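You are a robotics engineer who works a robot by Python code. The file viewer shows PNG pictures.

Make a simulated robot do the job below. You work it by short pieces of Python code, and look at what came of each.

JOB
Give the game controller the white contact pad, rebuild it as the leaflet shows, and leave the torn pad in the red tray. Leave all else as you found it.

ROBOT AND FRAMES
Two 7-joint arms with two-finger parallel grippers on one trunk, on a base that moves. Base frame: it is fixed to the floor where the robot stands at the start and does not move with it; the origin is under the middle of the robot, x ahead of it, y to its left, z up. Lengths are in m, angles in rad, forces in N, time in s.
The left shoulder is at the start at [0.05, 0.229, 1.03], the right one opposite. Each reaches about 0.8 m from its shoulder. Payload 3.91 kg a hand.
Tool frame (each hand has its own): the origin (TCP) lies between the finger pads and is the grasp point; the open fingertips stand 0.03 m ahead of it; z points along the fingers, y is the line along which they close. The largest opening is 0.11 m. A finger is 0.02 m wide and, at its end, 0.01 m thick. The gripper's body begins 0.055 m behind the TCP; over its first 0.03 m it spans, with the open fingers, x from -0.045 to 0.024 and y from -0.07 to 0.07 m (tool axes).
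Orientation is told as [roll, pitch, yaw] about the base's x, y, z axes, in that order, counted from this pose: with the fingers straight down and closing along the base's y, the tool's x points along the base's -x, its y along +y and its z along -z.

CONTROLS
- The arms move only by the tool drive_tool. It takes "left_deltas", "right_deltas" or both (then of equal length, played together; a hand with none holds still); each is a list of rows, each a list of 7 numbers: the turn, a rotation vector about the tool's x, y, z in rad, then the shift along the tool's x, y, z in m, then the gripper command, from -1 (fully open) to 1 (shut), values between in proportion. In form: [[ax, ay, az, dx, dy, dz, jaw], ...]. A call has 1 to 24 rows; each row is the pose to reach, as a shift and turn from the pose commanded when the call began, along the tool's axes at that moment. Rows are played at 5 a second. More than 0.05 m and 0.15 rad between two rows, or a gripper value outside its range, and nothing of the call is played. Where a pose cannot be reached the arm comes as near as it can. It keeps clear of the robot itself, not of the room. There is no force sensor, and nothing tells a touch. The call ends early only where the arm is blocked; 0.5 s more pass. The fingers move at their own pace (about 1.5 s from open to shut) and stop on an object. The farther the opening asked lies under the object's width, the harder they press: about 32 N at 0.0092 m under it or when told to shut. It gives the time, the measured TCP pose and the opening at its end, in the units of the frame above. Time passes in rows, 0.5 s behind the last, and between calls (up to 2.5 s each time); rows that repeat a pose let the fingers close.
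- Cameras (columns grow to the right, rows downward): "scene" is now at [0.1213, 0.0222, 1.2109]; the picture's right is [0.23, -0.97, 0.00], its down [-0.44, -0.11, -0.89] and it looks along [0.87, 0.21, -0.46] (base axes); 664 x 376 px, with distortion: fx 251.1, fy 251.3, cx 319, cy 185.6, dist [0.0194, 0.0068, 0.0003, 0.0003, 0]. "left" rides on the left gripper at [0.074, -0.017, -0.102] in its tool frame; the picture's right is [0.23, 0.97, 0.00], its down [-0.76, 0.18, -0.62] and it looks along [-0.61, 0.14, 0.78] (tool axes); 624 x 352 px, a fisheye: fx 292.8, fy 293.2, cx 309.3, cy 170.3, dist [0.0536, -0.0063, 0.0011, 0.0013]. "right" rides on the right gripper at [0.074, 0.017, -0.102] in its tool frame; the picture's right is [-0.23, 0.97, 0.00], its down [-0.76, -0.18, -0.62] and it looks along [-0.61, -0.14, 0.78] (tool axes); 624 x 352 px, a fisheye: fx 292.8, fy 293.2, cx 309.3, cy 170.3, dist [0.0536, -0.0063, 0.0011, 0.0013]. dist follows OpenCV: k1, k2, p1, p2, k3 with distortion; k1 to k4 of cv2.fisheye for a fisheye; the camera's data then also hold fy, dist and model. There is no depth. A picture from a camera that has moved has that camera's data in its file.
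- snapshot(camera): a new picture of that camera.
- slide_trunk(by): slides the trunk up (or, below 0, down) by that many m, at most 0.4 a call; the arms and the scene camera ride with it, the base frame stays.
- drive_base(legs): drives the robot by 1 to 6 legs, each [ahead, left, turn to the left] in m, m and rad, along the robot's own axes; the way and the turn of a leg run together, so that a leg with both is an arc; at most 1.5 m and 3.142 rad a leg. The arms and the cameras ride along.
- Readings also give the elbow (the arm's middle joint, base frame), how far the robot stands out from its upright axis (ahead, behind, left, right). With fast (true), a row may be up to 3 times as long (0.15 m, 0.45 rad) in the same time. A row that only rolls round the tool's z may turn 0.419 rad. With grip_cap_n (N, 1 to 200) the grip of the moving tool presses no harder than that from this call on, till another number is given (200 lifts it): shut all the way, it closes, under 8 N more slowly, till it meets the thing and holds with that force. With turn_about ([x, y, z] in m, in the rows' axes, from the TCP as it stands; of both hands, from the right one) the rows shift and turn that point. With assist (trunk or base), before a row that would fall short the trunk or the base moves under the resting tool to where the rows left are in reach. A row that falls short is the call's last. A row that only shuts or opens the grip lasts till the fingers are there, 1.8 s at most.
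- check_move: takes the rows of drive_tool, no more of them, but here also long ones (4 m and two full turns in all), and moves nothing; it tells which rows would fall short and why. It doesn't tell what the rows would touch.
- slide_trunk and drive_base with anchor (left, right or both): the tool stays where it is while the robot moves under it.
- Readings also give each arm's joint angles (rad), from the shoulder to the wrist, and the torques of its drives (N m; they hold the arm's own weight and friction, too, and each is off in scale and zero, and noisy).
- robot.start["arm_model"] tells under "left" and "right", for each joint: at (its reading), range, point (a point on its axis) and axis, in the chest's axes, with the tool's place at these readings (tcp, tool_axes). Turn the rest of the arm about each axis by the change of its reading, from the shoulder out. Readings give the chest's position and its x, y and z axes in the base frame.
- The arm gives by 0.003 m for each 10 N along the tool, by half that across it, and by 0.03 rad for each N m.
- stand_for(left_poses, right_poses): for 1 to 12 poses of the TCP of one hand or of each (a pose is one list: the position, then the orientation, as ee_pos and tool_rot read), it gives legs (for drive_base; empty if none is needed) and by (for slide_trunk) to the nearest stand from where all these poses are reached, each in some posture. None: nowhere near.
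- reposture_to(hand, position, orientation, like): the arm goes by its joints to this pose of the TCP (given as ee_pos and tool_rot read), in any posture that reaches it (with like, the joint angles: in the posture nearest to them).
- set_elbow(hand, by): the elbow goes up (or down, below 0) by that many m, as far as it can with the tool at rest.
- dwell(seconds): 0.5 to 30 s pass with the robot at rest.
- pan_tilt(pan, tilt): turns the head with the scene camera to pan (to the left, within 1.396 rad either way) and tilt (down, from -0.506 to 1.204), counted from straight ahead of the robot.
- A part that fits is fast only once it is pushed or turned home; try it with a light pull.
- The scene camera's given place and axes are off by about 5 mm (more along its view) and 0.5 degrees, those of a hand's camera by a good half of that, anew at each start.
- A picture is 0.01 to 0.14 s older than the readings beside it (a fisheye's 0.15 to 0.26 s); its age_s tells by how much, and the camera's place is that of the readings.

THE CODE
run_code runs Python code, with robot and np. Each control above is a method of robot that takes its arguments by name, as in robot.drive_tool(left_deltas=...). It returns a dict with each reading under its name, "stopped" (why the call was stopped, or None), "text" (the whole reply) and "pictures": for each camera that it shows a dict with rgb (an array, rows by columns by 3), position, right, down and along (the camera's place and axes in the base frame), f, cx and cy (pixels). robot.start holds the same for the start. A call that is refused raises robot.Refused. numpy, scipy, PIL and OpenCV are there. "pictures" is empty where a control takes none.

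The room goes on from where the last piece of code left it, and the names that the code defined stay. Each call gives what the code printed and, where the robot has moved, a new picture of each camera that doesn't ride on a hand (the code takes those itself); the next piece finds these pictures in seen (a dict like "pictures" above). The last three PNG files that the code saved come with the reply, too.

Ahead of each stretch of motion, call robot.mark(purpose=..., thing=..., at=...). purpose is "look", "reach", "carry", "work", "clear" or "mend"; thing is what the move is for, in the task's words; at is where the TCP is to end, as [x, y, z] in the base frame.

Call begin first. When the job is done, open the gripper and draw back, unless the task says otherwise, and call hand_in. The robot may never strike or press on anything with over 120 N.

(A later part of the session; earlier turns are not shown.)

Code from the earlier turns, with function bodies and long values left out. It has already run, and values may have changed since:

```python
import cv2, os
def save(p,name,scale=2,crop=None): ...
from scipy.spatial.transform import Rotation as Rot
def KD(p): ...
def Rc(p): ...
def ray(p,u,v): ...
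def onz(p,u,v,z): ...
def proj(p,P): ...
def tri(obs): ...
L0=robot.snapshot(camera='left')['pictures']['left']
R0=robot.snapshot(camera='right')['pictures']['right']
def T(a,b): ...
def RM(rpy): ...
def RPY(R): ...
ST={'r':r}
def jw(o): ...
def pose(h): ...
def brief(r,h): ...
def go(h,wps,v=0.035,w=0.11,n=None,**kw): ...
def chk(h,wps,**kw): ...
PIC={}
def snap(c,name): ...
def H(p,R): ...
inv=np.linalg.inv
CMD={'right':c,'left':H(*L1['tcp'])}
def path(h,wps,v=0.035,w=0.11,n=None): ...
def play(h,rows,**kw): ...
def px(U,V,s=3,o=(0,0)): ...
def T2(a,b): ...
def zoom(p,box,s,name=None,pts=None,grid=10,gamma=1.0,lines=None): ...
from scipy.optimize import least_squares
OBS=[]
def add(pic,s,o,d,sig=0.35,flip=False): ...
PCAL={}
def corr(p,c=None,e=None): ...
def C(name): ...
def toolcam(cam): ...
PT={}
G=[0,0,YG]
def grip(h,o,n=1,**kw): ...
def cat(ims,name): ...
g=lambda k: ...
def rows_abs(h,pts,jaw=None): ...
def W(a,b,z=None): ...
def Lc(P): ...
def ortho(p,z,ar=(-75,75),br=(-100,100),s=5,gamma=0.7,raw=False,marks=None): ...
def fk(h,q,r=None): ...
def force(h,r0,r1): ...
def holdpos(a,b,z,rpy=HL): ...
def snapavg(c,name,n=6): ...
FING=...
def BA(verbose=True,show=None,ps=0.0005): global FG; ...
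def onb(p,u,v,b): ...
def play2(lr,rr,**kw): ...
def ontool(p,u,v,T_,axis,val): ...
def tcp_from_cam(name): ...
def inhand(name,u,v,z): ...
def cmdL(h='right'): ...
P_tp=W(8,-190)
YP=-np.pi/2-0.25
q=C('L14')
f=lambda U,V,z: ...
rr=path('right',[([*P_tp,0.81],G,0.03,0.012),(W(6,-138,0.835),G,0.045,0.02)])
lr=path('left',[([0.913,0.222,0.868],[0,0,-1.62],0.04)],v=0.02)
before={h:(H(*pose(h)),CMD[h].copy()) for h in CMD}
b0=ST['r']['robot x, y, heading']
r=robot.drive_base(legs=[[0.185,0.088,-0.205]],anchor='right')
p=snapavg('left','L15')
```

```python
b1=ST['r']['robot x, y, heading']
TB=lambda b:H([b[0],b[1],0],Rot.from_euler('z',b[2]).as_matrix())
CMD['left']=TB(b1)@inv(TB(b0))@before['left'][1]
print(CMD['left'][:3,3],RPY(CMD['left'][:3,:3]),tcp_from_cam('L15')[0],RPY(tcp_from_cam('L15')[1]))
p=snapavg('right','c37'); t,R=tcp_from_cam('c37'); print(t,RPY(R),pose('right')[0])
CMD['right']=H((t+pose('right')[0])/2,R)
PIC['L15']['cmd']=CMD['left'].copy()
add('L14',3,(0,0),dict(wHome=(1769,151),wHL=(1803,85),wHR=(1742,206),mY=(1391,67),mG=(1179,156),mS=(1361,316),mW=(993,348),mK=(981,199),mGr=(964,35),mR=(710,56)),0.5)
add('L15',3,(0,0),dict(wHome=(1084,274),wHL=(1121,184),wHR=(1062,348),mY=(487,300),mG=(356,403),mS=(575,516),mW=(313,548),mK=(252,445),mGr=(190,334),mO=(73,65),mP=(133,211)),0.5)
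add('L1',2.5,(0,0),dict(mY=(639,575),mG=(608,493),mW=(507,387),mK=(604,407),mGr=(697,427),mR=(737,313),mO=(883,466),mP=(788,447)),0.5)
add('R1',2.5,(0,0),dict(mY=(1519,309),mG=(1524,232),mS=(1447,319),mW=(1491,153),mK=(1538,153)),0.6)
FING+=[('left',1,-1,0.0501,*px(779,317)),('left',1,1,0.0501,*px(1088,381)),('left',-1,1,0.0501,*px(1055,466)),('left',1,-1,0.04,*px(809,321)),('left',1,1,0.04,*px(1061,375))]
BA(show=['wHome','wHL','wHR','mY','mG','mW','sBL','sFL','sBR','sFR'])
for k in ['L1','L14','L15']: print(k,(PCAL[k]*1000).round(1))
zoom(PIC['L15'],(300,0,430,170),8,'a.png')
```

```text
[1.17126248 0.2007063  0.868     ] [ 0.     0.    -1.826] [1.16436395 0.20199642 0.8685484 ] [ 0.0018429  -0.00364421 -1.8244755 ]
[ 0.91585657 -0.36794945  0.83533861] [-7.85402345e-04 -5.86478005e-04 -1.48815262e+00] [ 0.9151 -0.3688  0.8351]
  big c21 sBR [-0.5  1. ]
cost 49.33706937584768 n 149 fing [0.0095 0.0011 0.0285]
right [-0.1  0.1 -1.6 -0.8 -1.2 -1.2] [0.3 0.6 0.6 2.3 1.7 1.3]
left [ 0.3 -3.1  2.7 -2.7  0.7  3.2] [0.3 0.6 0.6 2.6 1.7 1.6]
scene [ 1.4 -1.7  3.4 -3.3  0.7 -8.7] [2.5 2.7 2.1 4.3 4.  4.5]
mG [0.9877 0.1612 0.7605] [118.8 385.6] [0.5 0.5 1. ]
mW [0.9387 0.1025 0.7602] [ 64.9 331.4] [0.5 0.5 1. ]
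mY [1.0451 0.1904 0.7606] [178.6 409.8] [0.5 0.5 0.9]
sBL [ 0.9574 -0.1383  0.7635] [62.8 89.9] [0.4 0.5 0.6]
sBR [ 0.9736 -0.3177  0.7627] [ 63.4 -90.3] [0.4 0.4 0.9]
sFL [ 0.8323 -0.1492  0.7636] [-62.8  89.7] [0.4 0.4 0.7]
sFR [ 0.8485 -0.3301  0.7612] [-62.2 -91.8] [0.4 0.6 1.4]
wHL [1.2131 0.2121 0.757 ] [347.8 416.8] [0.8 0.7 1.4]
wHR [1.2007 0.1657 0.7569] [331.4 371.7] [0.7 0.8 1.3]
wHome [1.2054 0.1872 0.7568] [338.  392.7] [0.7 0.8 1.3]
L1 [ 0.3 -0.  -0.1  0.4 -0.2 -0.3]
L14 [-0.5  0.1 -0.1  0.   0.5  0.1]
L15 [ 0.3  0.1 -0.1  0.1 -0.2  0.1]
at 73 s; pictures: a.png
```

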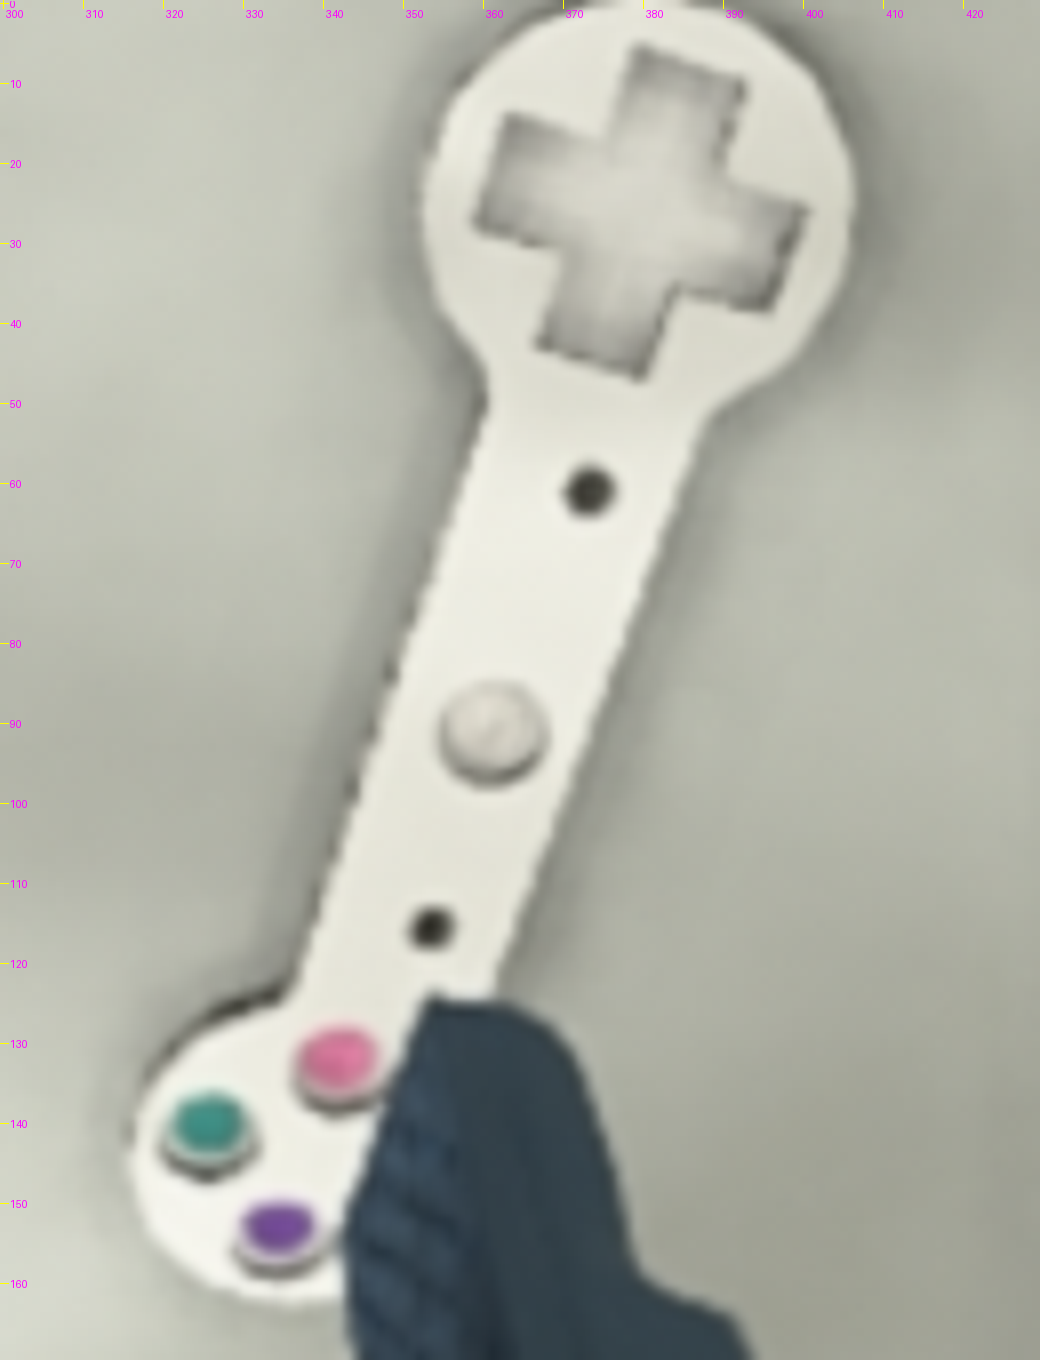

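```python
CMD['left']=H([1.1652,0.2023,0.868],RM([0,0,-1.826]))
YW=-np.pi/2-0.261; GW=[0,0,YW]; qW=np.array([1.2054,0.1872])
wps=[([1.198,0.189,0.825],GW,0.033,0.025),([*qW,0.797],GW,0.031,0.012)]
chk('left',wps+[([*qW,0.783],GW,0.031,0.012)])
go('left',wps)
p=snapavg('left','L16'); zoom(p,(230,0,400,220),6,'a.png')
s=snapavg('scene','S14'); zoom(s,(90,60,300,250),6,'b.png')
```

```text
7 every row is in reach
t 74.7 left [1.2057 0.187  0.7961] [ 2.000e-03 -1.000e-03 -1.831e+00] open 0.0311 stop None
   q [1.342, 0.6, -1.211, 0.885, 1.283, -1.621, -1.511] tau [15.02, 1.34, 5.43, 2.86, -0.01, 0.05, 0.12] trunk 1.0288
   err mm [ 0.3 -0.2 -0.9] rot [-0.0015 -0.0017  0.0008]
at 75 s; pictures: scene, a.png, b.png
```

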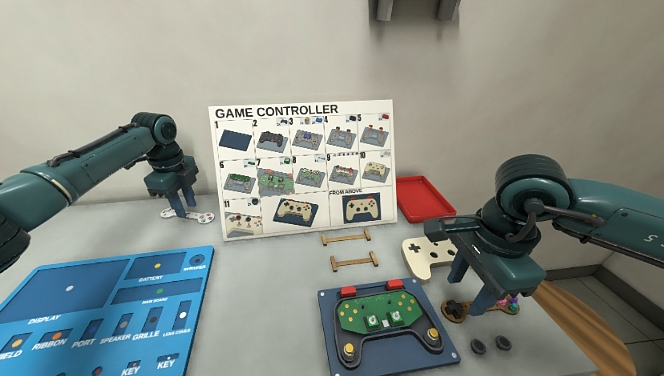

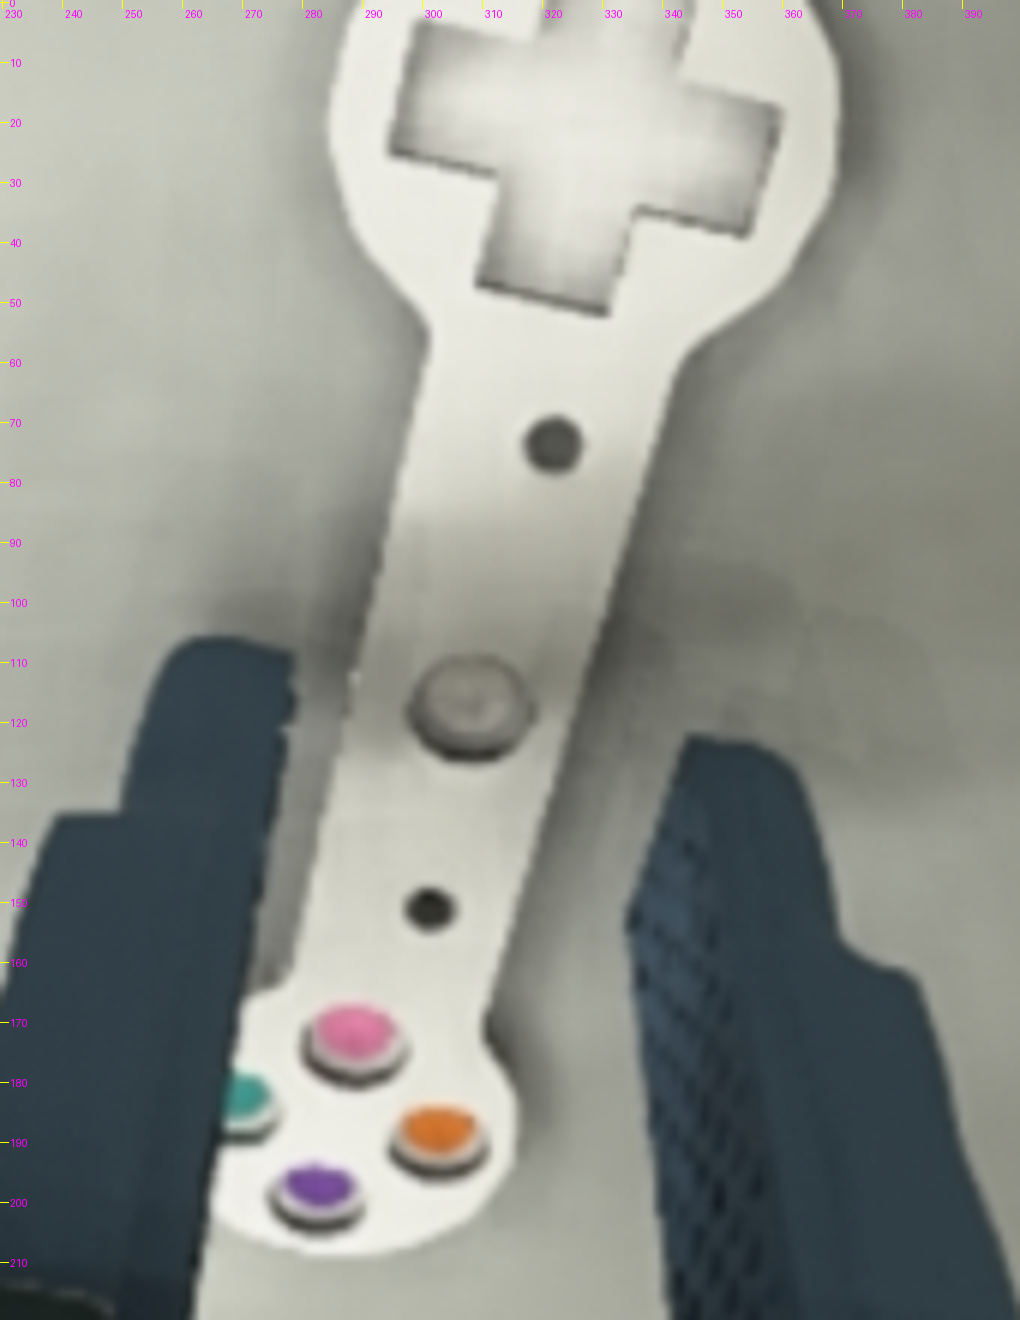

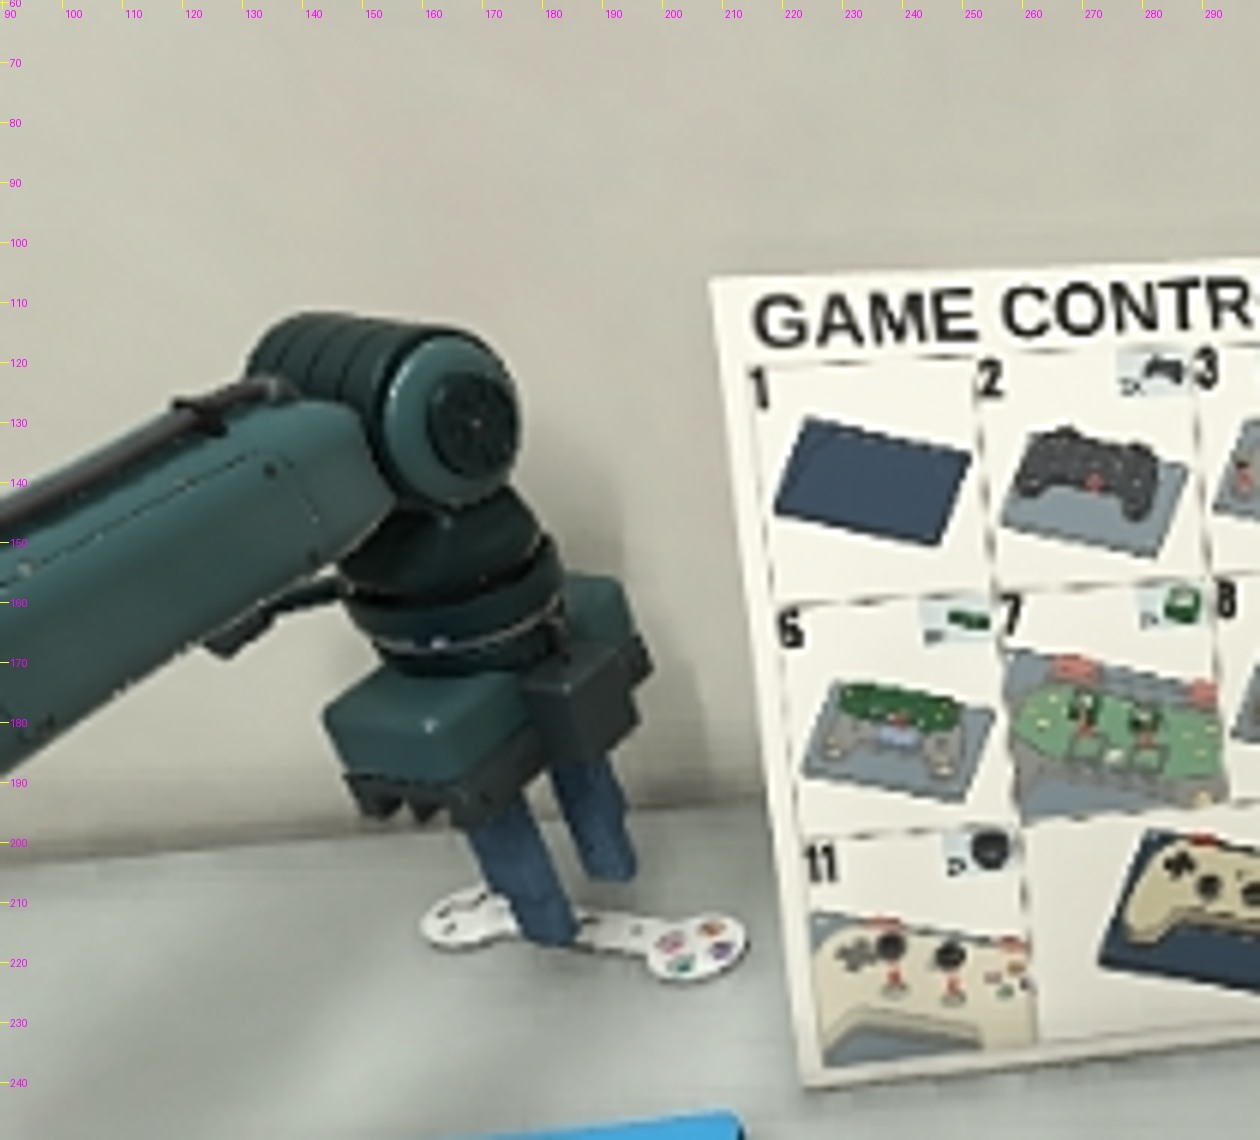

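```python
OBS=[o for o in OBS if not (o[0]=='L15' and o[1][0]=='w')]
add('L15',8,(300,0),dict(wHL=(589,491),wHR=(430,928),wHome=(494,733),wX1=(535,347),wX2=(645,382),wX3=(471,229),wX4=(771,314),wX5=(810,207),wX6=(507,111),wPink=(340,1069),wTeal=(208,1135),wPurple=(278,1238),wPinkD=(338,1060),wTealD=(209,1123),wPurpleD=(279,1227)),0.3)
add('L16',6,(230,0),dict(wHL=(553,445),wHR=(429,909),wHome=(471,707),wX1=(475,286),wX2=(609,318),wX3=(388,155),wX4=(750,239),wX5=(783,107),wX6=(418,17),wPink=(355,1044),wPurple=(317,1197),wPinkD=(355,1032),wPurpleD=(320,1186)),0.3)
FING+=[('left',1,-1,0.0311,*px(296,652,6,(230,0))),('left',1,1,0.0311,*px(688,735,6,(230,0))),('left',-1,1,0.0311,*px(626,915,6,(230,0)))]
BA(show=[n for n in {o[1] for o in OBS} if n[0]=='w'])
t,R=tcp_from_cam('L16'); print(t,RPY(R))
for n,UV in dict(wHL=(553,445),wHR=(429,909),wHome=(471,707),wX1=(475,286),wX2=(609,318),wX3=(388,155),wX4=(750,239),wX5=(783,107),wX6=(418,17),wPink=(355,1044),wPurple=(317,1197),wOr=(438,1141),e1=(400,480),e2=(305,880),e3=(655,480),e4=(530,880)).items(): print(n,inhand('L16',*px(*UV,6,(230,0)),PT['wHome'][2]))
```

```text
big c21 sBR [-0.5  1. ]
cost 53.42227270284559 n 171 fing [0.0095 0.001  0.0284]
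right [-0.1  0.2 -1.5 -0.6 -1.3 -1.3] [0.3 0.6 0.6 2.3 1.7 1.3]
left [ 0.4 -2.9  2.7 -1.8  0.8  2.5] [0.3 0.6 0.6 2.4 1.6 1.5]
scene [ 1.5 -1.9  3.6 -3.4  0.7 -8.5] [2.5 2.7 2.1 4.3 4.  4.5]
wHL [1.213  0.2124 0.757 ] [347.7 417.2] [0.4 0.6 1.2]
wHR [1.2006 0.166  0.7567] [331.4 372. ] [0.4 0.7 1.1]
wHome [1.2055 0.1877 0.7566] [338.1 393.2] [0.4 0.6 1.1]
wPink [1.1921 0.1486 0.7555] [321.4 355.4] [0.4 1.1 1.6]
wPinkD [1.192  0.1486 0.7536] [321.3 355.4] [0.4 1.1 1.6]
wPurple [1.1861 0.1264 0.7552] [313.5 333.8] [0.4 1.3 1.6]
wPurpleD [1.1863 0.1269 0.7538] [313.8 334.3] [0.4 1.3 1.6]
wX1 [1.2071 0.2262 0.7577] [343.  431.4] [0.4 0.7 1.8]
wX2 [1.2176 0.223  0.7567] [353.2 427.3] [0.5 0.7 2.1]
wX3 [1.2008 0.2369 0.7577] [337.7 442.6] [0.4 0.6 1.7]
wX4 [1.2285 0.2299 0.7581] [364.6 433.2] [0.6 0.8 2.4]
wX5 [1.2302 0.2407 0.7612] [367.3 443.9] [0.7 0.7 2.4]
wX6 [1.2036 0.2474 0.7576] [341.4 452.8] [0.4 0.5 1.8]
[1.20527607 0.18671998 0.79685069] [ 1.01190410e-03 -2.91389497e-03 -1.83036928e+00]
wHL [27.17  0.75 40.18]
wHR [-20.73   0.66  40.32]
wHome [ 1.62 -0.3  40.25]
wX1 [38.86 -8.51 40.14]
wX2 [38.75  2.42 40.15]
wX3 [ 47.68 -17.35  40.1 ]
wX4 [47.82 11.47 40.13]
wX5 [58.6  10.94 40.1 ]
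wX6 [ 58.6  -17.39  40.07]
wPink [-38.86  -3.22  40.36]
wPurple [-61.32  -3.37  40.43]
wOr [-50.09   7.89  40.41]
e1 [ 21.33 -10.85  40.18]
e2 [-20.05 -11.58  40.3 ]
e3 [26.18  9.75 40.19]
e4 [-15.29   9.32  40.31]
at 75 s; pictures: none, as the robot has not moved
```

```python
def tc(cam): return corr(toolcam(cam))
def intool(cam,u,v,zt):
    q=tc(cam); d=ray(q,u,v); o=np.array(q['position']); return (o+d*(zt/1000-o[2])/d[2])*1000
for zt in (26,27,28,29,30):
    A=intool('right',*px(355,348,6,(240,20)),zt); B=intool('right',*px(485,830,6,(240,20)),zt); print(zt,A.round(2),B.round(2),np.linalg.norm(A-B).round(2))
for k in ['c28','c29','c30','c31','c35','c36']: print(k,tcp_from_cam(k)[0].round(4),PIC[k]['tcp'][0])
add('c28',14,(230,50),dict(tHL=(1016,168),tHR=(1270,1124)),0.3)
add('c29',8,(220,40),dict(tHL=(626,241),tHR=(795,850)),0.3)
add('c30',6,(240,60),dict(tHL=(353,107),tHR=(489,590)),0.3)
add('S12' ,14,(315,200),dict(tHL=(531,468),tHR=(835,480),sBL=(138,345),sBR=(1188,388),sFL=(115,966),sFR=(1385,1024)),0.4)
add('c28',6,(170,0),dict(r1R=(1745,618)),2.0)
BA(show=['tHL','tHR','wHL','wHR'])
print(np.linalg.norm(PT['tHL']-PT['tHR']),np.linalg.norm(PT['wHL']-PT['wHR']))
```

```text
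26 [28.2  2.  26. ] [-19.2    2.26  26.  ] 47.41
27 [27.85  1.88 27.  ] [-19.92   2.14  27.  ] 47.77
28 [27.49  1.76 28.  ] [-20.64   2.01  28.  ] 48.14
29 [27.14  1.63 29.  ] [-21.36   1.89  29.  ] 48.5
30 [26.78  1.51 30.  ] [-22.08   1.77  30.  ] 48.87
c28 [ 0.9233 -0.228   0.8451] [ 0.9218 -0.229   0.8445]
c29 [ 0.9228 -0.2331  0.8178] [ 0.9238 -0.2331  0.8169]
c30 [ 0.9229 -0.2333  0.8067] [ 0.9225 -0.2335  0.8073]
c31 [ 0.9233 -0.2325  0.8082] [ 0.9224 -0.2331  0.8073]
c35 [ 0.9257 -0.4209  0.7846] [ 0.9268 -0.4205  0.7841]
c36 [ 0.9197 -0.37    0.8363] [ 0.9181 -0.3697  0.8365]
  big c21 sBR [-0.5  1. ]
cost 59.589698129220956 n 191 fing [0.0095 0.001  0.0284]
right [-0.   0.2 -1.6 -0.7 -1.4 -1.4] [0.3 0.6 0.6 2.3 1.6 1.2]
left [ 0.3 -2.9  2.6 -1.7  0.8  2.6] [0.3 0.6 0.6 2.4 1.6 1.5]
scene [ 1.7 -2.1  3.6 -3.8  0.4 -8.8] [2.4 2.5 1.9 4.1 3.8 4. ]
tHL [ 0.9223 -0.2051  0.7796] [22.1 26.3] [0.3 0.5 1.4]
tHR [ 0.9271 -0.2537  0.7784] [ 22.7 -22.5] [0.3 0.8 1.3]
wHL [1.213  0.2124 0.7571] [347.8 417.2] [0.4 0.6 1.2]
wHR [1.2006 0.166  0.7568] [331.4 372. ] [0.4 0.7 1.1]
0.04882545346722823 0.04801380741232747
at 75 s; pictures: none, as the robot has not moved
```

```python
def rel(h,dx,dy,dz): return (CMD[h]@np.array([dx/1000,dy/1000,dz/1000,1]))[:3]
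go('left',[(rel('left',1.3,-0.7,12.5),GW,0.028,0.005)])
p=snapavg('left','L17')
grip('left',0.0,grip_cap_n=15)
p=snapavg('left','L18'); cat([zoom(PIC['L17'],(250,0,390,220),6),zoom(p,(250,0,390,220),6)],'a.png')
```

```text
t 75.8 left [1.2058 0.1882 0.7836] [ 2.000e-03 -1.000e-03 -1.831e+00] open 0.0282 stop None
   q [1.321, 0.602, -1.211, 0.881, 1.278, -1.602, -1.517] tau [14.98, 1.08, 5.44, 2.64, 0.01, 0.15, 0.09] trunk 1.0288
   err mm [ 0.7 -0.4 -0.9] rot [-0.0015 -0.0017  0.0008]
t 77.1 left [1.2058 0.1881 0.784 ] [ 2.000e-03 -1.000e-03 -1.831e+00] open 0.0055 stop None
   q [1.321, 0.602, -1.211, 0.883, 1.278, -1.602, -1.515] tau [14.65, 1.75, 5.42, 2.8, 0.0, 0.17, 0.15] trunk 1.0288
   err mm [ 0.7 -0.5 -0.5] rot [-0.0015 -0.0017  0.0008]
at 77 s; pictures: scene, a.png
```

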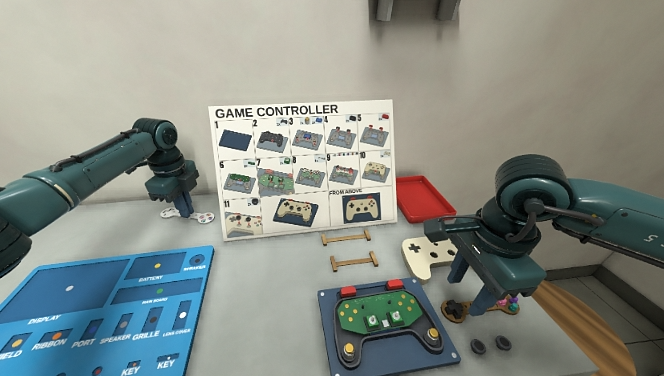

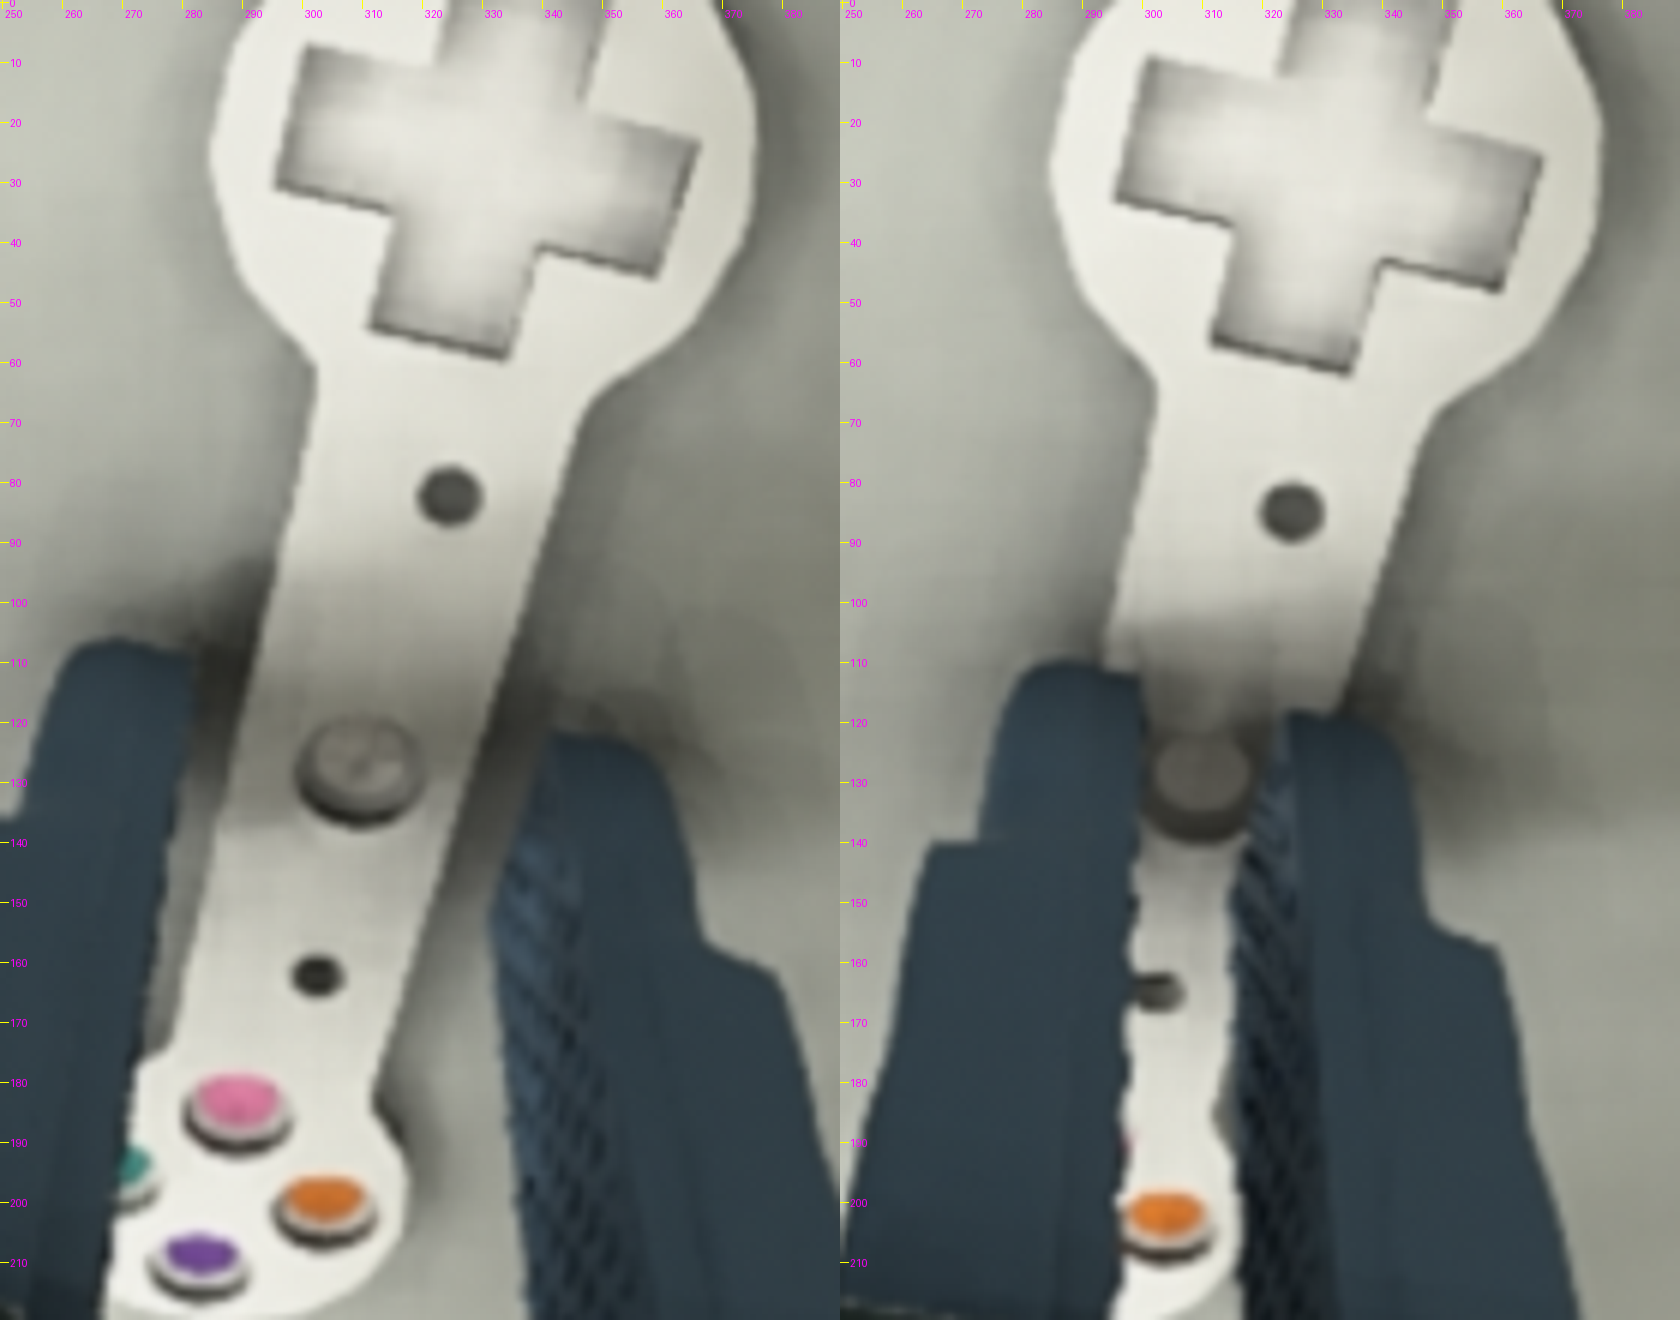

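```python
def holes(cam,a,b,d=48.0):
    from scipy.optimize import brentq
    zt=brentq(lambda z:np.linalg.norm(intool(cam,*a,z)-intool(cam,*b,z))-d,0,200)
    A,B=intool(cam,*a,zt),intool(cam,*b,zt); return round(zt,2),A.round(2),B.round(2)
print('L16',holes('left',px(553,445,6,(230,0)),px(429,909,6,(230,0))))
print('L17',holes('left',px(450,496,6,(250,0)),px(317,976,6,(250,0))))
print('L18',holes('left',px(1291-840,513,6,(250,0)),px(1158-840,992,6,(250,0))))
for k in ['L16','L17','L18']: print(k,tcp_from_cam(k)[0].round(4),PIC[k]['tcp'][0])
for z in (28,29,30): print(z,intool('left',*px(1140-840,676,6,(250,0)),z),intool('left',*px(1283-840,712,6,(250,0)),z),intool('left',*px(193,655,6,(250,0)),z),intool('left',*px(552,732,6,(250,0)),z),intool('left',*px(490,915,6,(250,0)),z))
```

```text
L16 (40.55, array([26.94,  0.75, 40.55]), array([-21.06,   0.64,  40.55]))
L17 (30.67, array([26.53,  1.81, 30.67]), array([-21.47,   1.68,  30.67]))
L18 (29.53, array([25.6 ,  2.08, 29.53]), array([-22.4 ,   2.  ,  29.53]))
L16 [1.2053 0.1868 0.7968] [1.2057 0.187  0.7961]
L17 [1.2052 0.1879 0.7842] [1.2058 0.1882 0.7836]
L18 [1.2052 0.1878 0.7846] [1.2058 0.1881 0.784 ]
28 [ 9.77890873 -6.45085913 28.        ] [ 9.16750595  5.59526724 28.        ] [  9.77963236 -15.21699054  28.        ] [ 9.44399476 14.81214147 28.        ] [-9.49275355 14.74130841 28.        ]
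29 [ 9.26813994 -6.36814417 29.        ] [ 8.65191162  5.77305707 29.        ] [  9.26886927 -15.20346287  29.        ] [ 8.93058263 15.06267611 29.        ] [-10.15562525  14.991284    29.        ]
30 [ 8.75737114 -6.28542921 30.        ] [ 8.13631728  5.95084691 30.        ] [  8.75810619 -15.1899352   30.        ] [ 8.4171705  15.31321076 30.        ] [-10.81849696  15.24125959  30.        ]
at 77 s; pictures: none, as the robot has not moved
```

```python
rr=robot.snapshot(camera='left'); print({k:v for k,v in rr.items() if k!='pictures'},rr['pictures']['left']['age_s'],PIC['L17']['age_s'],PIC['L18']['age_s'],PIC['L16']['age_s'])
p=snapavg('left','L19'); cat([zoom(PIC['L18'],(250,0,390,220),6),zoom(p,(250,0,390,220),6)],'a.png')
m=np.stack([g('L17'),g('L19'),g('L19')],2); zoom({'rgb':m},(0,0,624,352),3,'b.png')
print(tcp_from_cam('L19')[0])
```

```text
{'stopped': None, 'text': 'taken', 'taken': ''} 0.21 0.217 0.21 0.222
[1.20524713 0.18785333 0.78454755]
at 77 s; pictures: a.png, b.png
```

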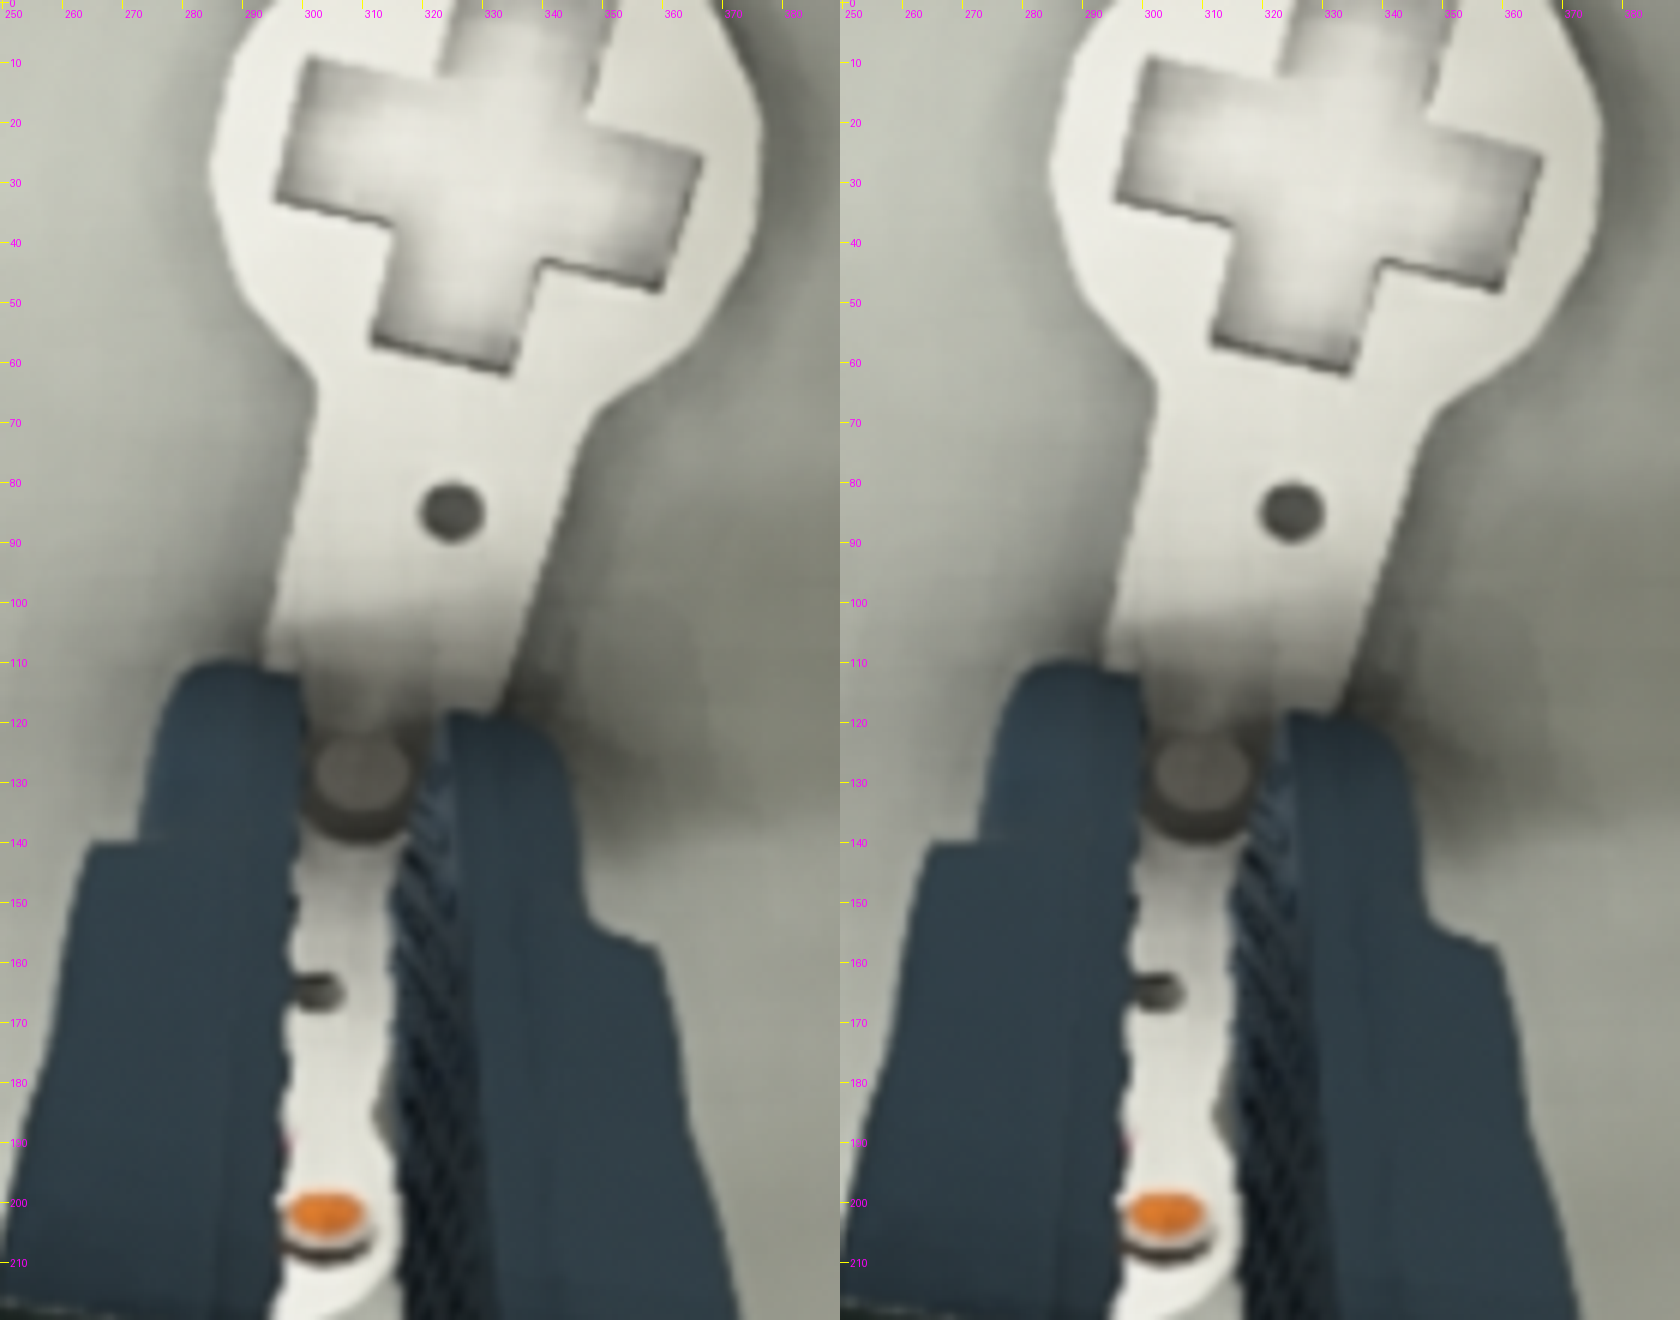

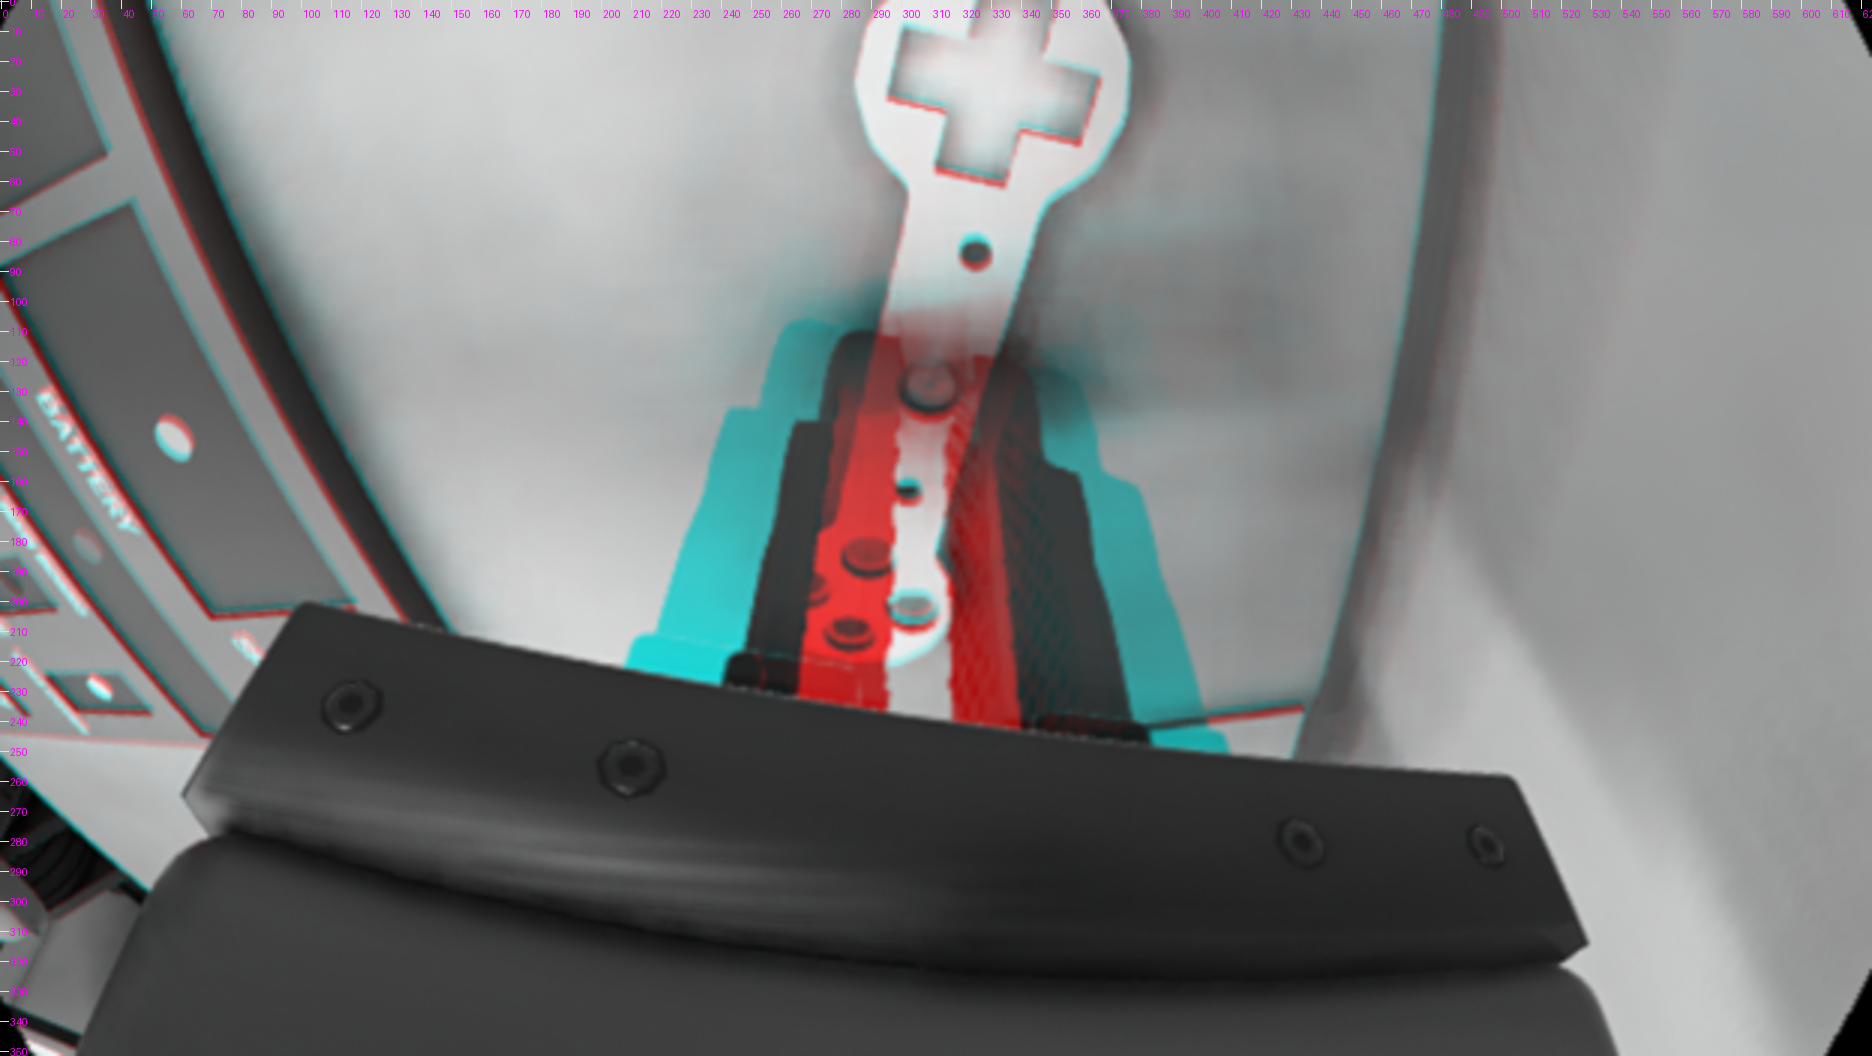

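```python
def subpix_blob(p,u,v,r=7,dark=True):
    G_=cv2.cvtColor(p['rgb'],cv2.COLOR_RGB2GRAY).astype(float)
    for _ in range(3):
        U,V=np.meshgrid(np.arange(int(u)-r-1,int(u)+r+3),np.arange(int(v)-r-1,int(v)+r+3)); d=np.hypot(U-u,V-v); w=G_[V,U]
        bg=np.median(w[(d>r-1)&(d<r+1)]); fg=np.median(w[d<2]); a=np.clip(((w-bg)/(fg-bg)-0.3)/0.4,0,1)*(d<r)
        u,v=(a*U).sum()/a.sum(),(a*V).sum()/a.sum()
    return u,v
for k,a,b in [('L15',(373,61),(353,115.5)),('L16',(321.7,73.7),(301,151)),('L17',(324.6,82.3),(302.4,162.2)),('L19',(324.7,85),(302.6,165))]:
    A=subpix_blob(PIC[k],*a,8 if k!='L15' else 6); B=subpix_blob(PIC[k],*b,6) if k!='L19' else b; print(k,np.round(A,2),np.round(B,2),holes('left',A,B),tcp_from_cam(k)[0][2].round(4))
g0,g1=g('L17'),g('L19')
mask=np.zeros_like(g0); mask[:250,:135]=255; mask[:100,270:390]=255; mask[255:340,:45]=255
pts=cv2.goodFeaturesToTrack(g0,80,0.02,6,mask=mask); nx,st,er=cv2.calcOpticalFlowPyrLK(g0,g1,pts,None,winSize=(11,11),maxLevel=1)
pts,nx=pts[:,0],nx[:,0]; q=C('L17')
ok=[i for i in range(len(pts)) if pts[i,1]<200 or (pts[i,0]<70 and pts[i,1]<240)]
X=np.array([onz(q,*pts[i],0.7566 if pts[i,0]>200 else 0.7615) for i in ok])
fun=lambda e:(proj(corr(PIC['L17'],None,e),X)-nx[ok]).ravel()
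s=least_squares(fun,np.zeros(6),x_scale=1e-3,loss='soft_l1',f_scale=0.2); print((s.x*1000).round(2),np.median(np.abs(s.fun)),len(ok))
print([(pts[i].round().tolist(),(nx[i]-pts[i]).round(1).tolist()) for i in range(len(pts)) if pts[i,1]>255])
```

```text
L15 [373.22  60.96] [353.52 115.61] (112.3, array([ 21.8 ,  44.41, 112.3 ]), array([-26.2 ,  43.85, 112.3 ])) 0.8684
L16 [321.8   73.91] [301.2  151.04] (40.87, array([26.72,  0.81, 40.87]), array([-21.28,   0.72,  40.87])) 0.7967
L17 [324.49  82.49] [302.44 162.19] (31.1, array([26.21,  1.84, 31.1 ]), array([-21.79,   1.72,  31.1 ])) 0.7842
L19 [324.87  85.08] [302.6 165. ] (29.3, array([25.66,  2.08, 29.3 ]), array([-22.34,   1.96,  29.3 ])) 0.7845
[-0.07  0.55 -1.73  1.69  0.34 -0.53] 0.09991878350703587 61
[([16.0, 302.0], [-0.10000000149011612, 0.800000011920929]), ([37.0, 289.0], [-0.4000000059604645, 1.100000023841858]), ([8.0, 311.0], [-0.10000000149011612, 0.8999999761581421]), ([39.0, 295.0], [-0.10000000149011612, 0.800000011920929]), ([21.0, 274.0], [-0.6000000238418579, 1.0]), ([4.0, 333.0], [0.10000000149011612, 0.5]), ([29.0, 279.0], [0.30000001192092896, 1.7999999523162842]), ([13.0, 264.0], [-0.20000000298023224, 1.399999976158142]), ([1.0, 286.0], [0.30000001192092896, 1.2000000476837158]), ([1.0, 301.0], [-0.10000000149011612, 0.800000011920929])]
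at 77 s; pictures: none, as the robot has not moved
```

```python
_path=path
def path(h,wps,v=0.035,w=0.11,n=None,hold=0):
    rows=_path(h,wps,v,w,n); return rows+[rows[-1]]*hold
def go(h,wps,v=0.035,w=0.11,n=None,hold=1,**kw):
    rows=path(h,wps,v,w,n,hold); assert len(rows)<=24,len(rows); return play(h,rows,**kw)
robot.mark(purpose='mend',thing='white contact pad',at=rel('left',-0.3,0,2.4).tolist())
grip('left',0.028)
play('left',rows_abs('left',[(rel('left',-0.2,0.2,1.6),),(rel('left',-0.3,0.3,2.4),)]))
grip('left',0.0,grip_cap_n=15)
p=snapavg('left','L20'); zoom(p,(250,0,390,220),6,'a.png')
print(holes('left',subpix_blob(p,325,87,8),subpix_blob(p,302.6,167.5,6)))
```

```text
t 77.9 left [1.2058 0.1881 0.7839] [ 2.000e-03 -1.000e-03 -1.831e+00] open 0.0283 stop None
   q [1.321, 0.602, -1.211, 0.883, 1.278, -1.602, -1.515] tau [14.93, 0.96, 5.44, 2.67, 0.05, 0.07, 0.07] trunk 1.0288
   err mm [ 0.7 -0.5 -0.6] rot [-0.0015 -0.0017  0.0008]
t 78.8 left [1.2056 0.1895 0.782 ] [ 2.000e-03 -1.000e-03 -1.831e+00] open 0.0283 stop None
   q [1.318, 0.602, -1.21, 0.88, 1.276, -1.597, -1.518] tau [14.77, 1.46, 5.48, 2.87, 0.04, 0.07, 0.12] trunk 1.0288
   err mm [ 0.3  1.2 -0.1] rot [-0.0015 -0.0017  0.0008]
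t 79.8 left [1.2055 0.1894 0.782 ] [ 2.000e-03 -1.000e-03 -1.831e+00] open 0.0189 stop None
   q [1.318, 0.602, -1.21, 0.88, 1.276, -1.597, -1.518] tau [15.02, 1.59, 5.37, 2.63, 0.08, 0.07, 0.08] trunk 1.0288
   err mm [ 0.2  1.1 -0.1] rot [-0.0015 -0.0017  0.0008]
(26.82, array([25.06,  1.72, 26.82]), array([-22.94,   1.62,  26.82]))
at 80 s; pictures: scene, a.png
```

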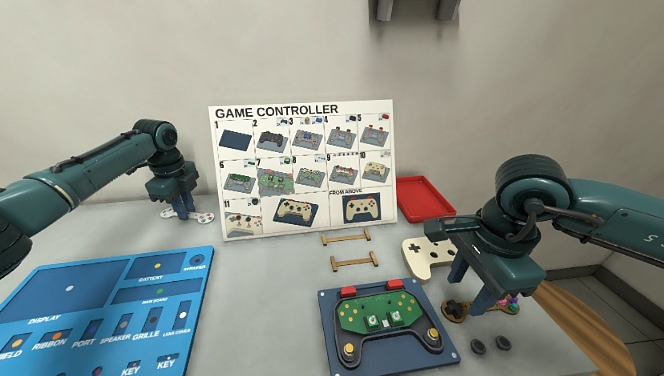

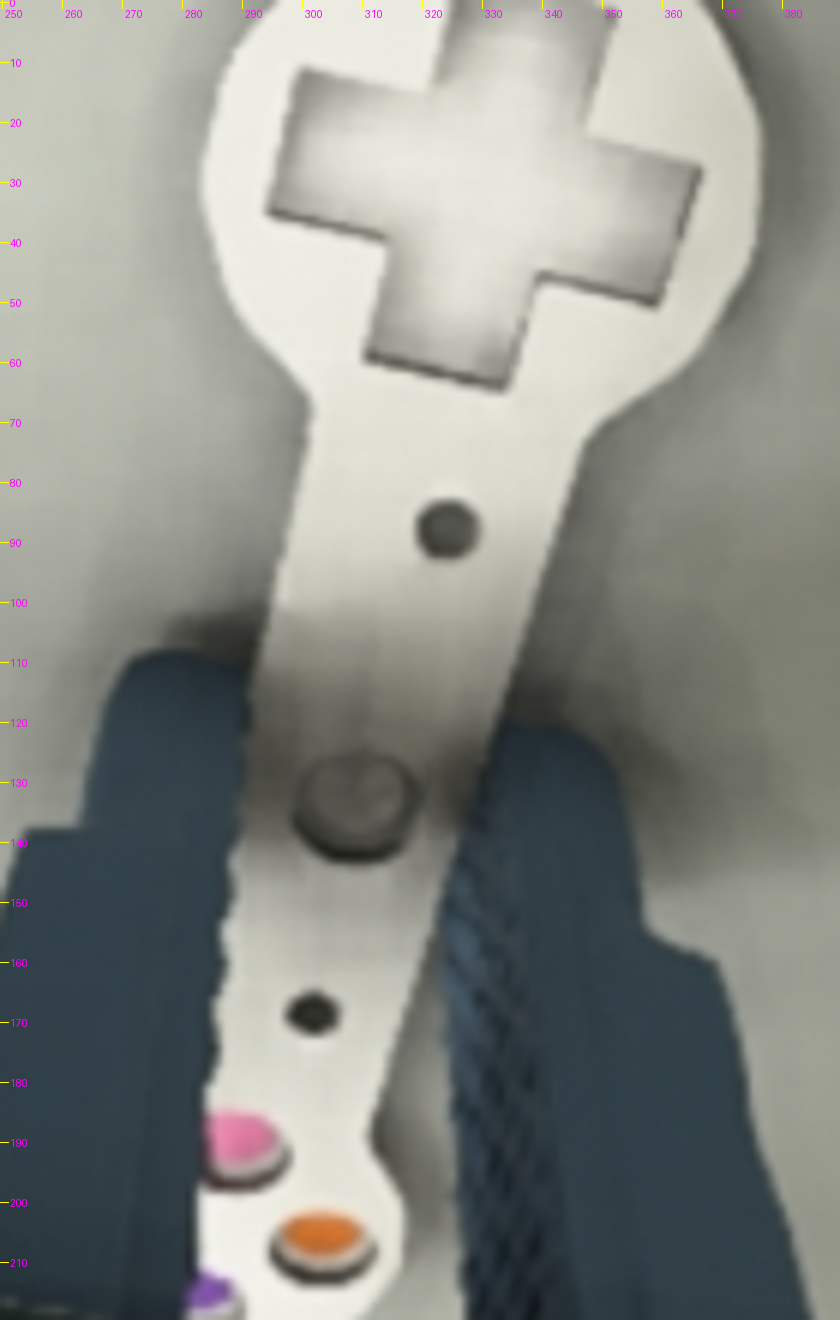

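```python
robot.mark(purpose='carry',thing='white contact pad',at=W(21,0,0.806).tolist())
q0=CMD['left'][:3,3].copy()
lw=[(q0+[0,0,0.015],GW,None,0.008),(q0+[-0.02,0.005,0.05],GW,None,0.025),([1.06,0.15,0.85],GW,None),([0.96,-0.12,0.85],G,None),(W(44,4,0.835),G,None,0.028)]
lr=path('left',lw,hold=1); print(len(lr)); chk('left',lw[:4])
rr=path('right',[(W(5,-226,0.83),G,0.022,0.02)])
play2(lr,rr)
p=snapavg('left','L21'); zoom(p,(180,0,420,230),6,'a.png',gamma=0.7)
p=snapavg('right','c38'); zoom(p,(220,0,400,200),7,'b.png',gamma=0.7)
```

```text
22
17 every row is in reach
t 84.4 left [ 0.9437 -0.2249  0.8374] [-1.000e-03  2.000e-03 -1.484e+00] open 0.0188 stop None
   q [1.41, -0.035, -1.408, 1.55, 1.405, -1.735, 0.152] tau [12.09, -0.86, 7.38, 2.17, -0.02, 0.16, 0.12] trunk 1.0275
   err mm [-2.4  0.5  2.4] rot [0.0019 0.0012 0.0003]
t 84.4 right [ 0.9279 -0.4579  0.8311] [-0.003  0.003 -1.486] open 0.0219 stop None
   q [1.246, 1.29, -1.229, 2.07, -1.63, 1.641, -0.972] tau [8.62, 2.74, 4.34, -1.24, 0.13, -0.13, -0.35] trunk 1.0275
   err mm [0.8 0.  1.1] rot [ 0.0027  0.0032 -0.0017]
at 84 s; pictures: scene, a.png, b.png
```

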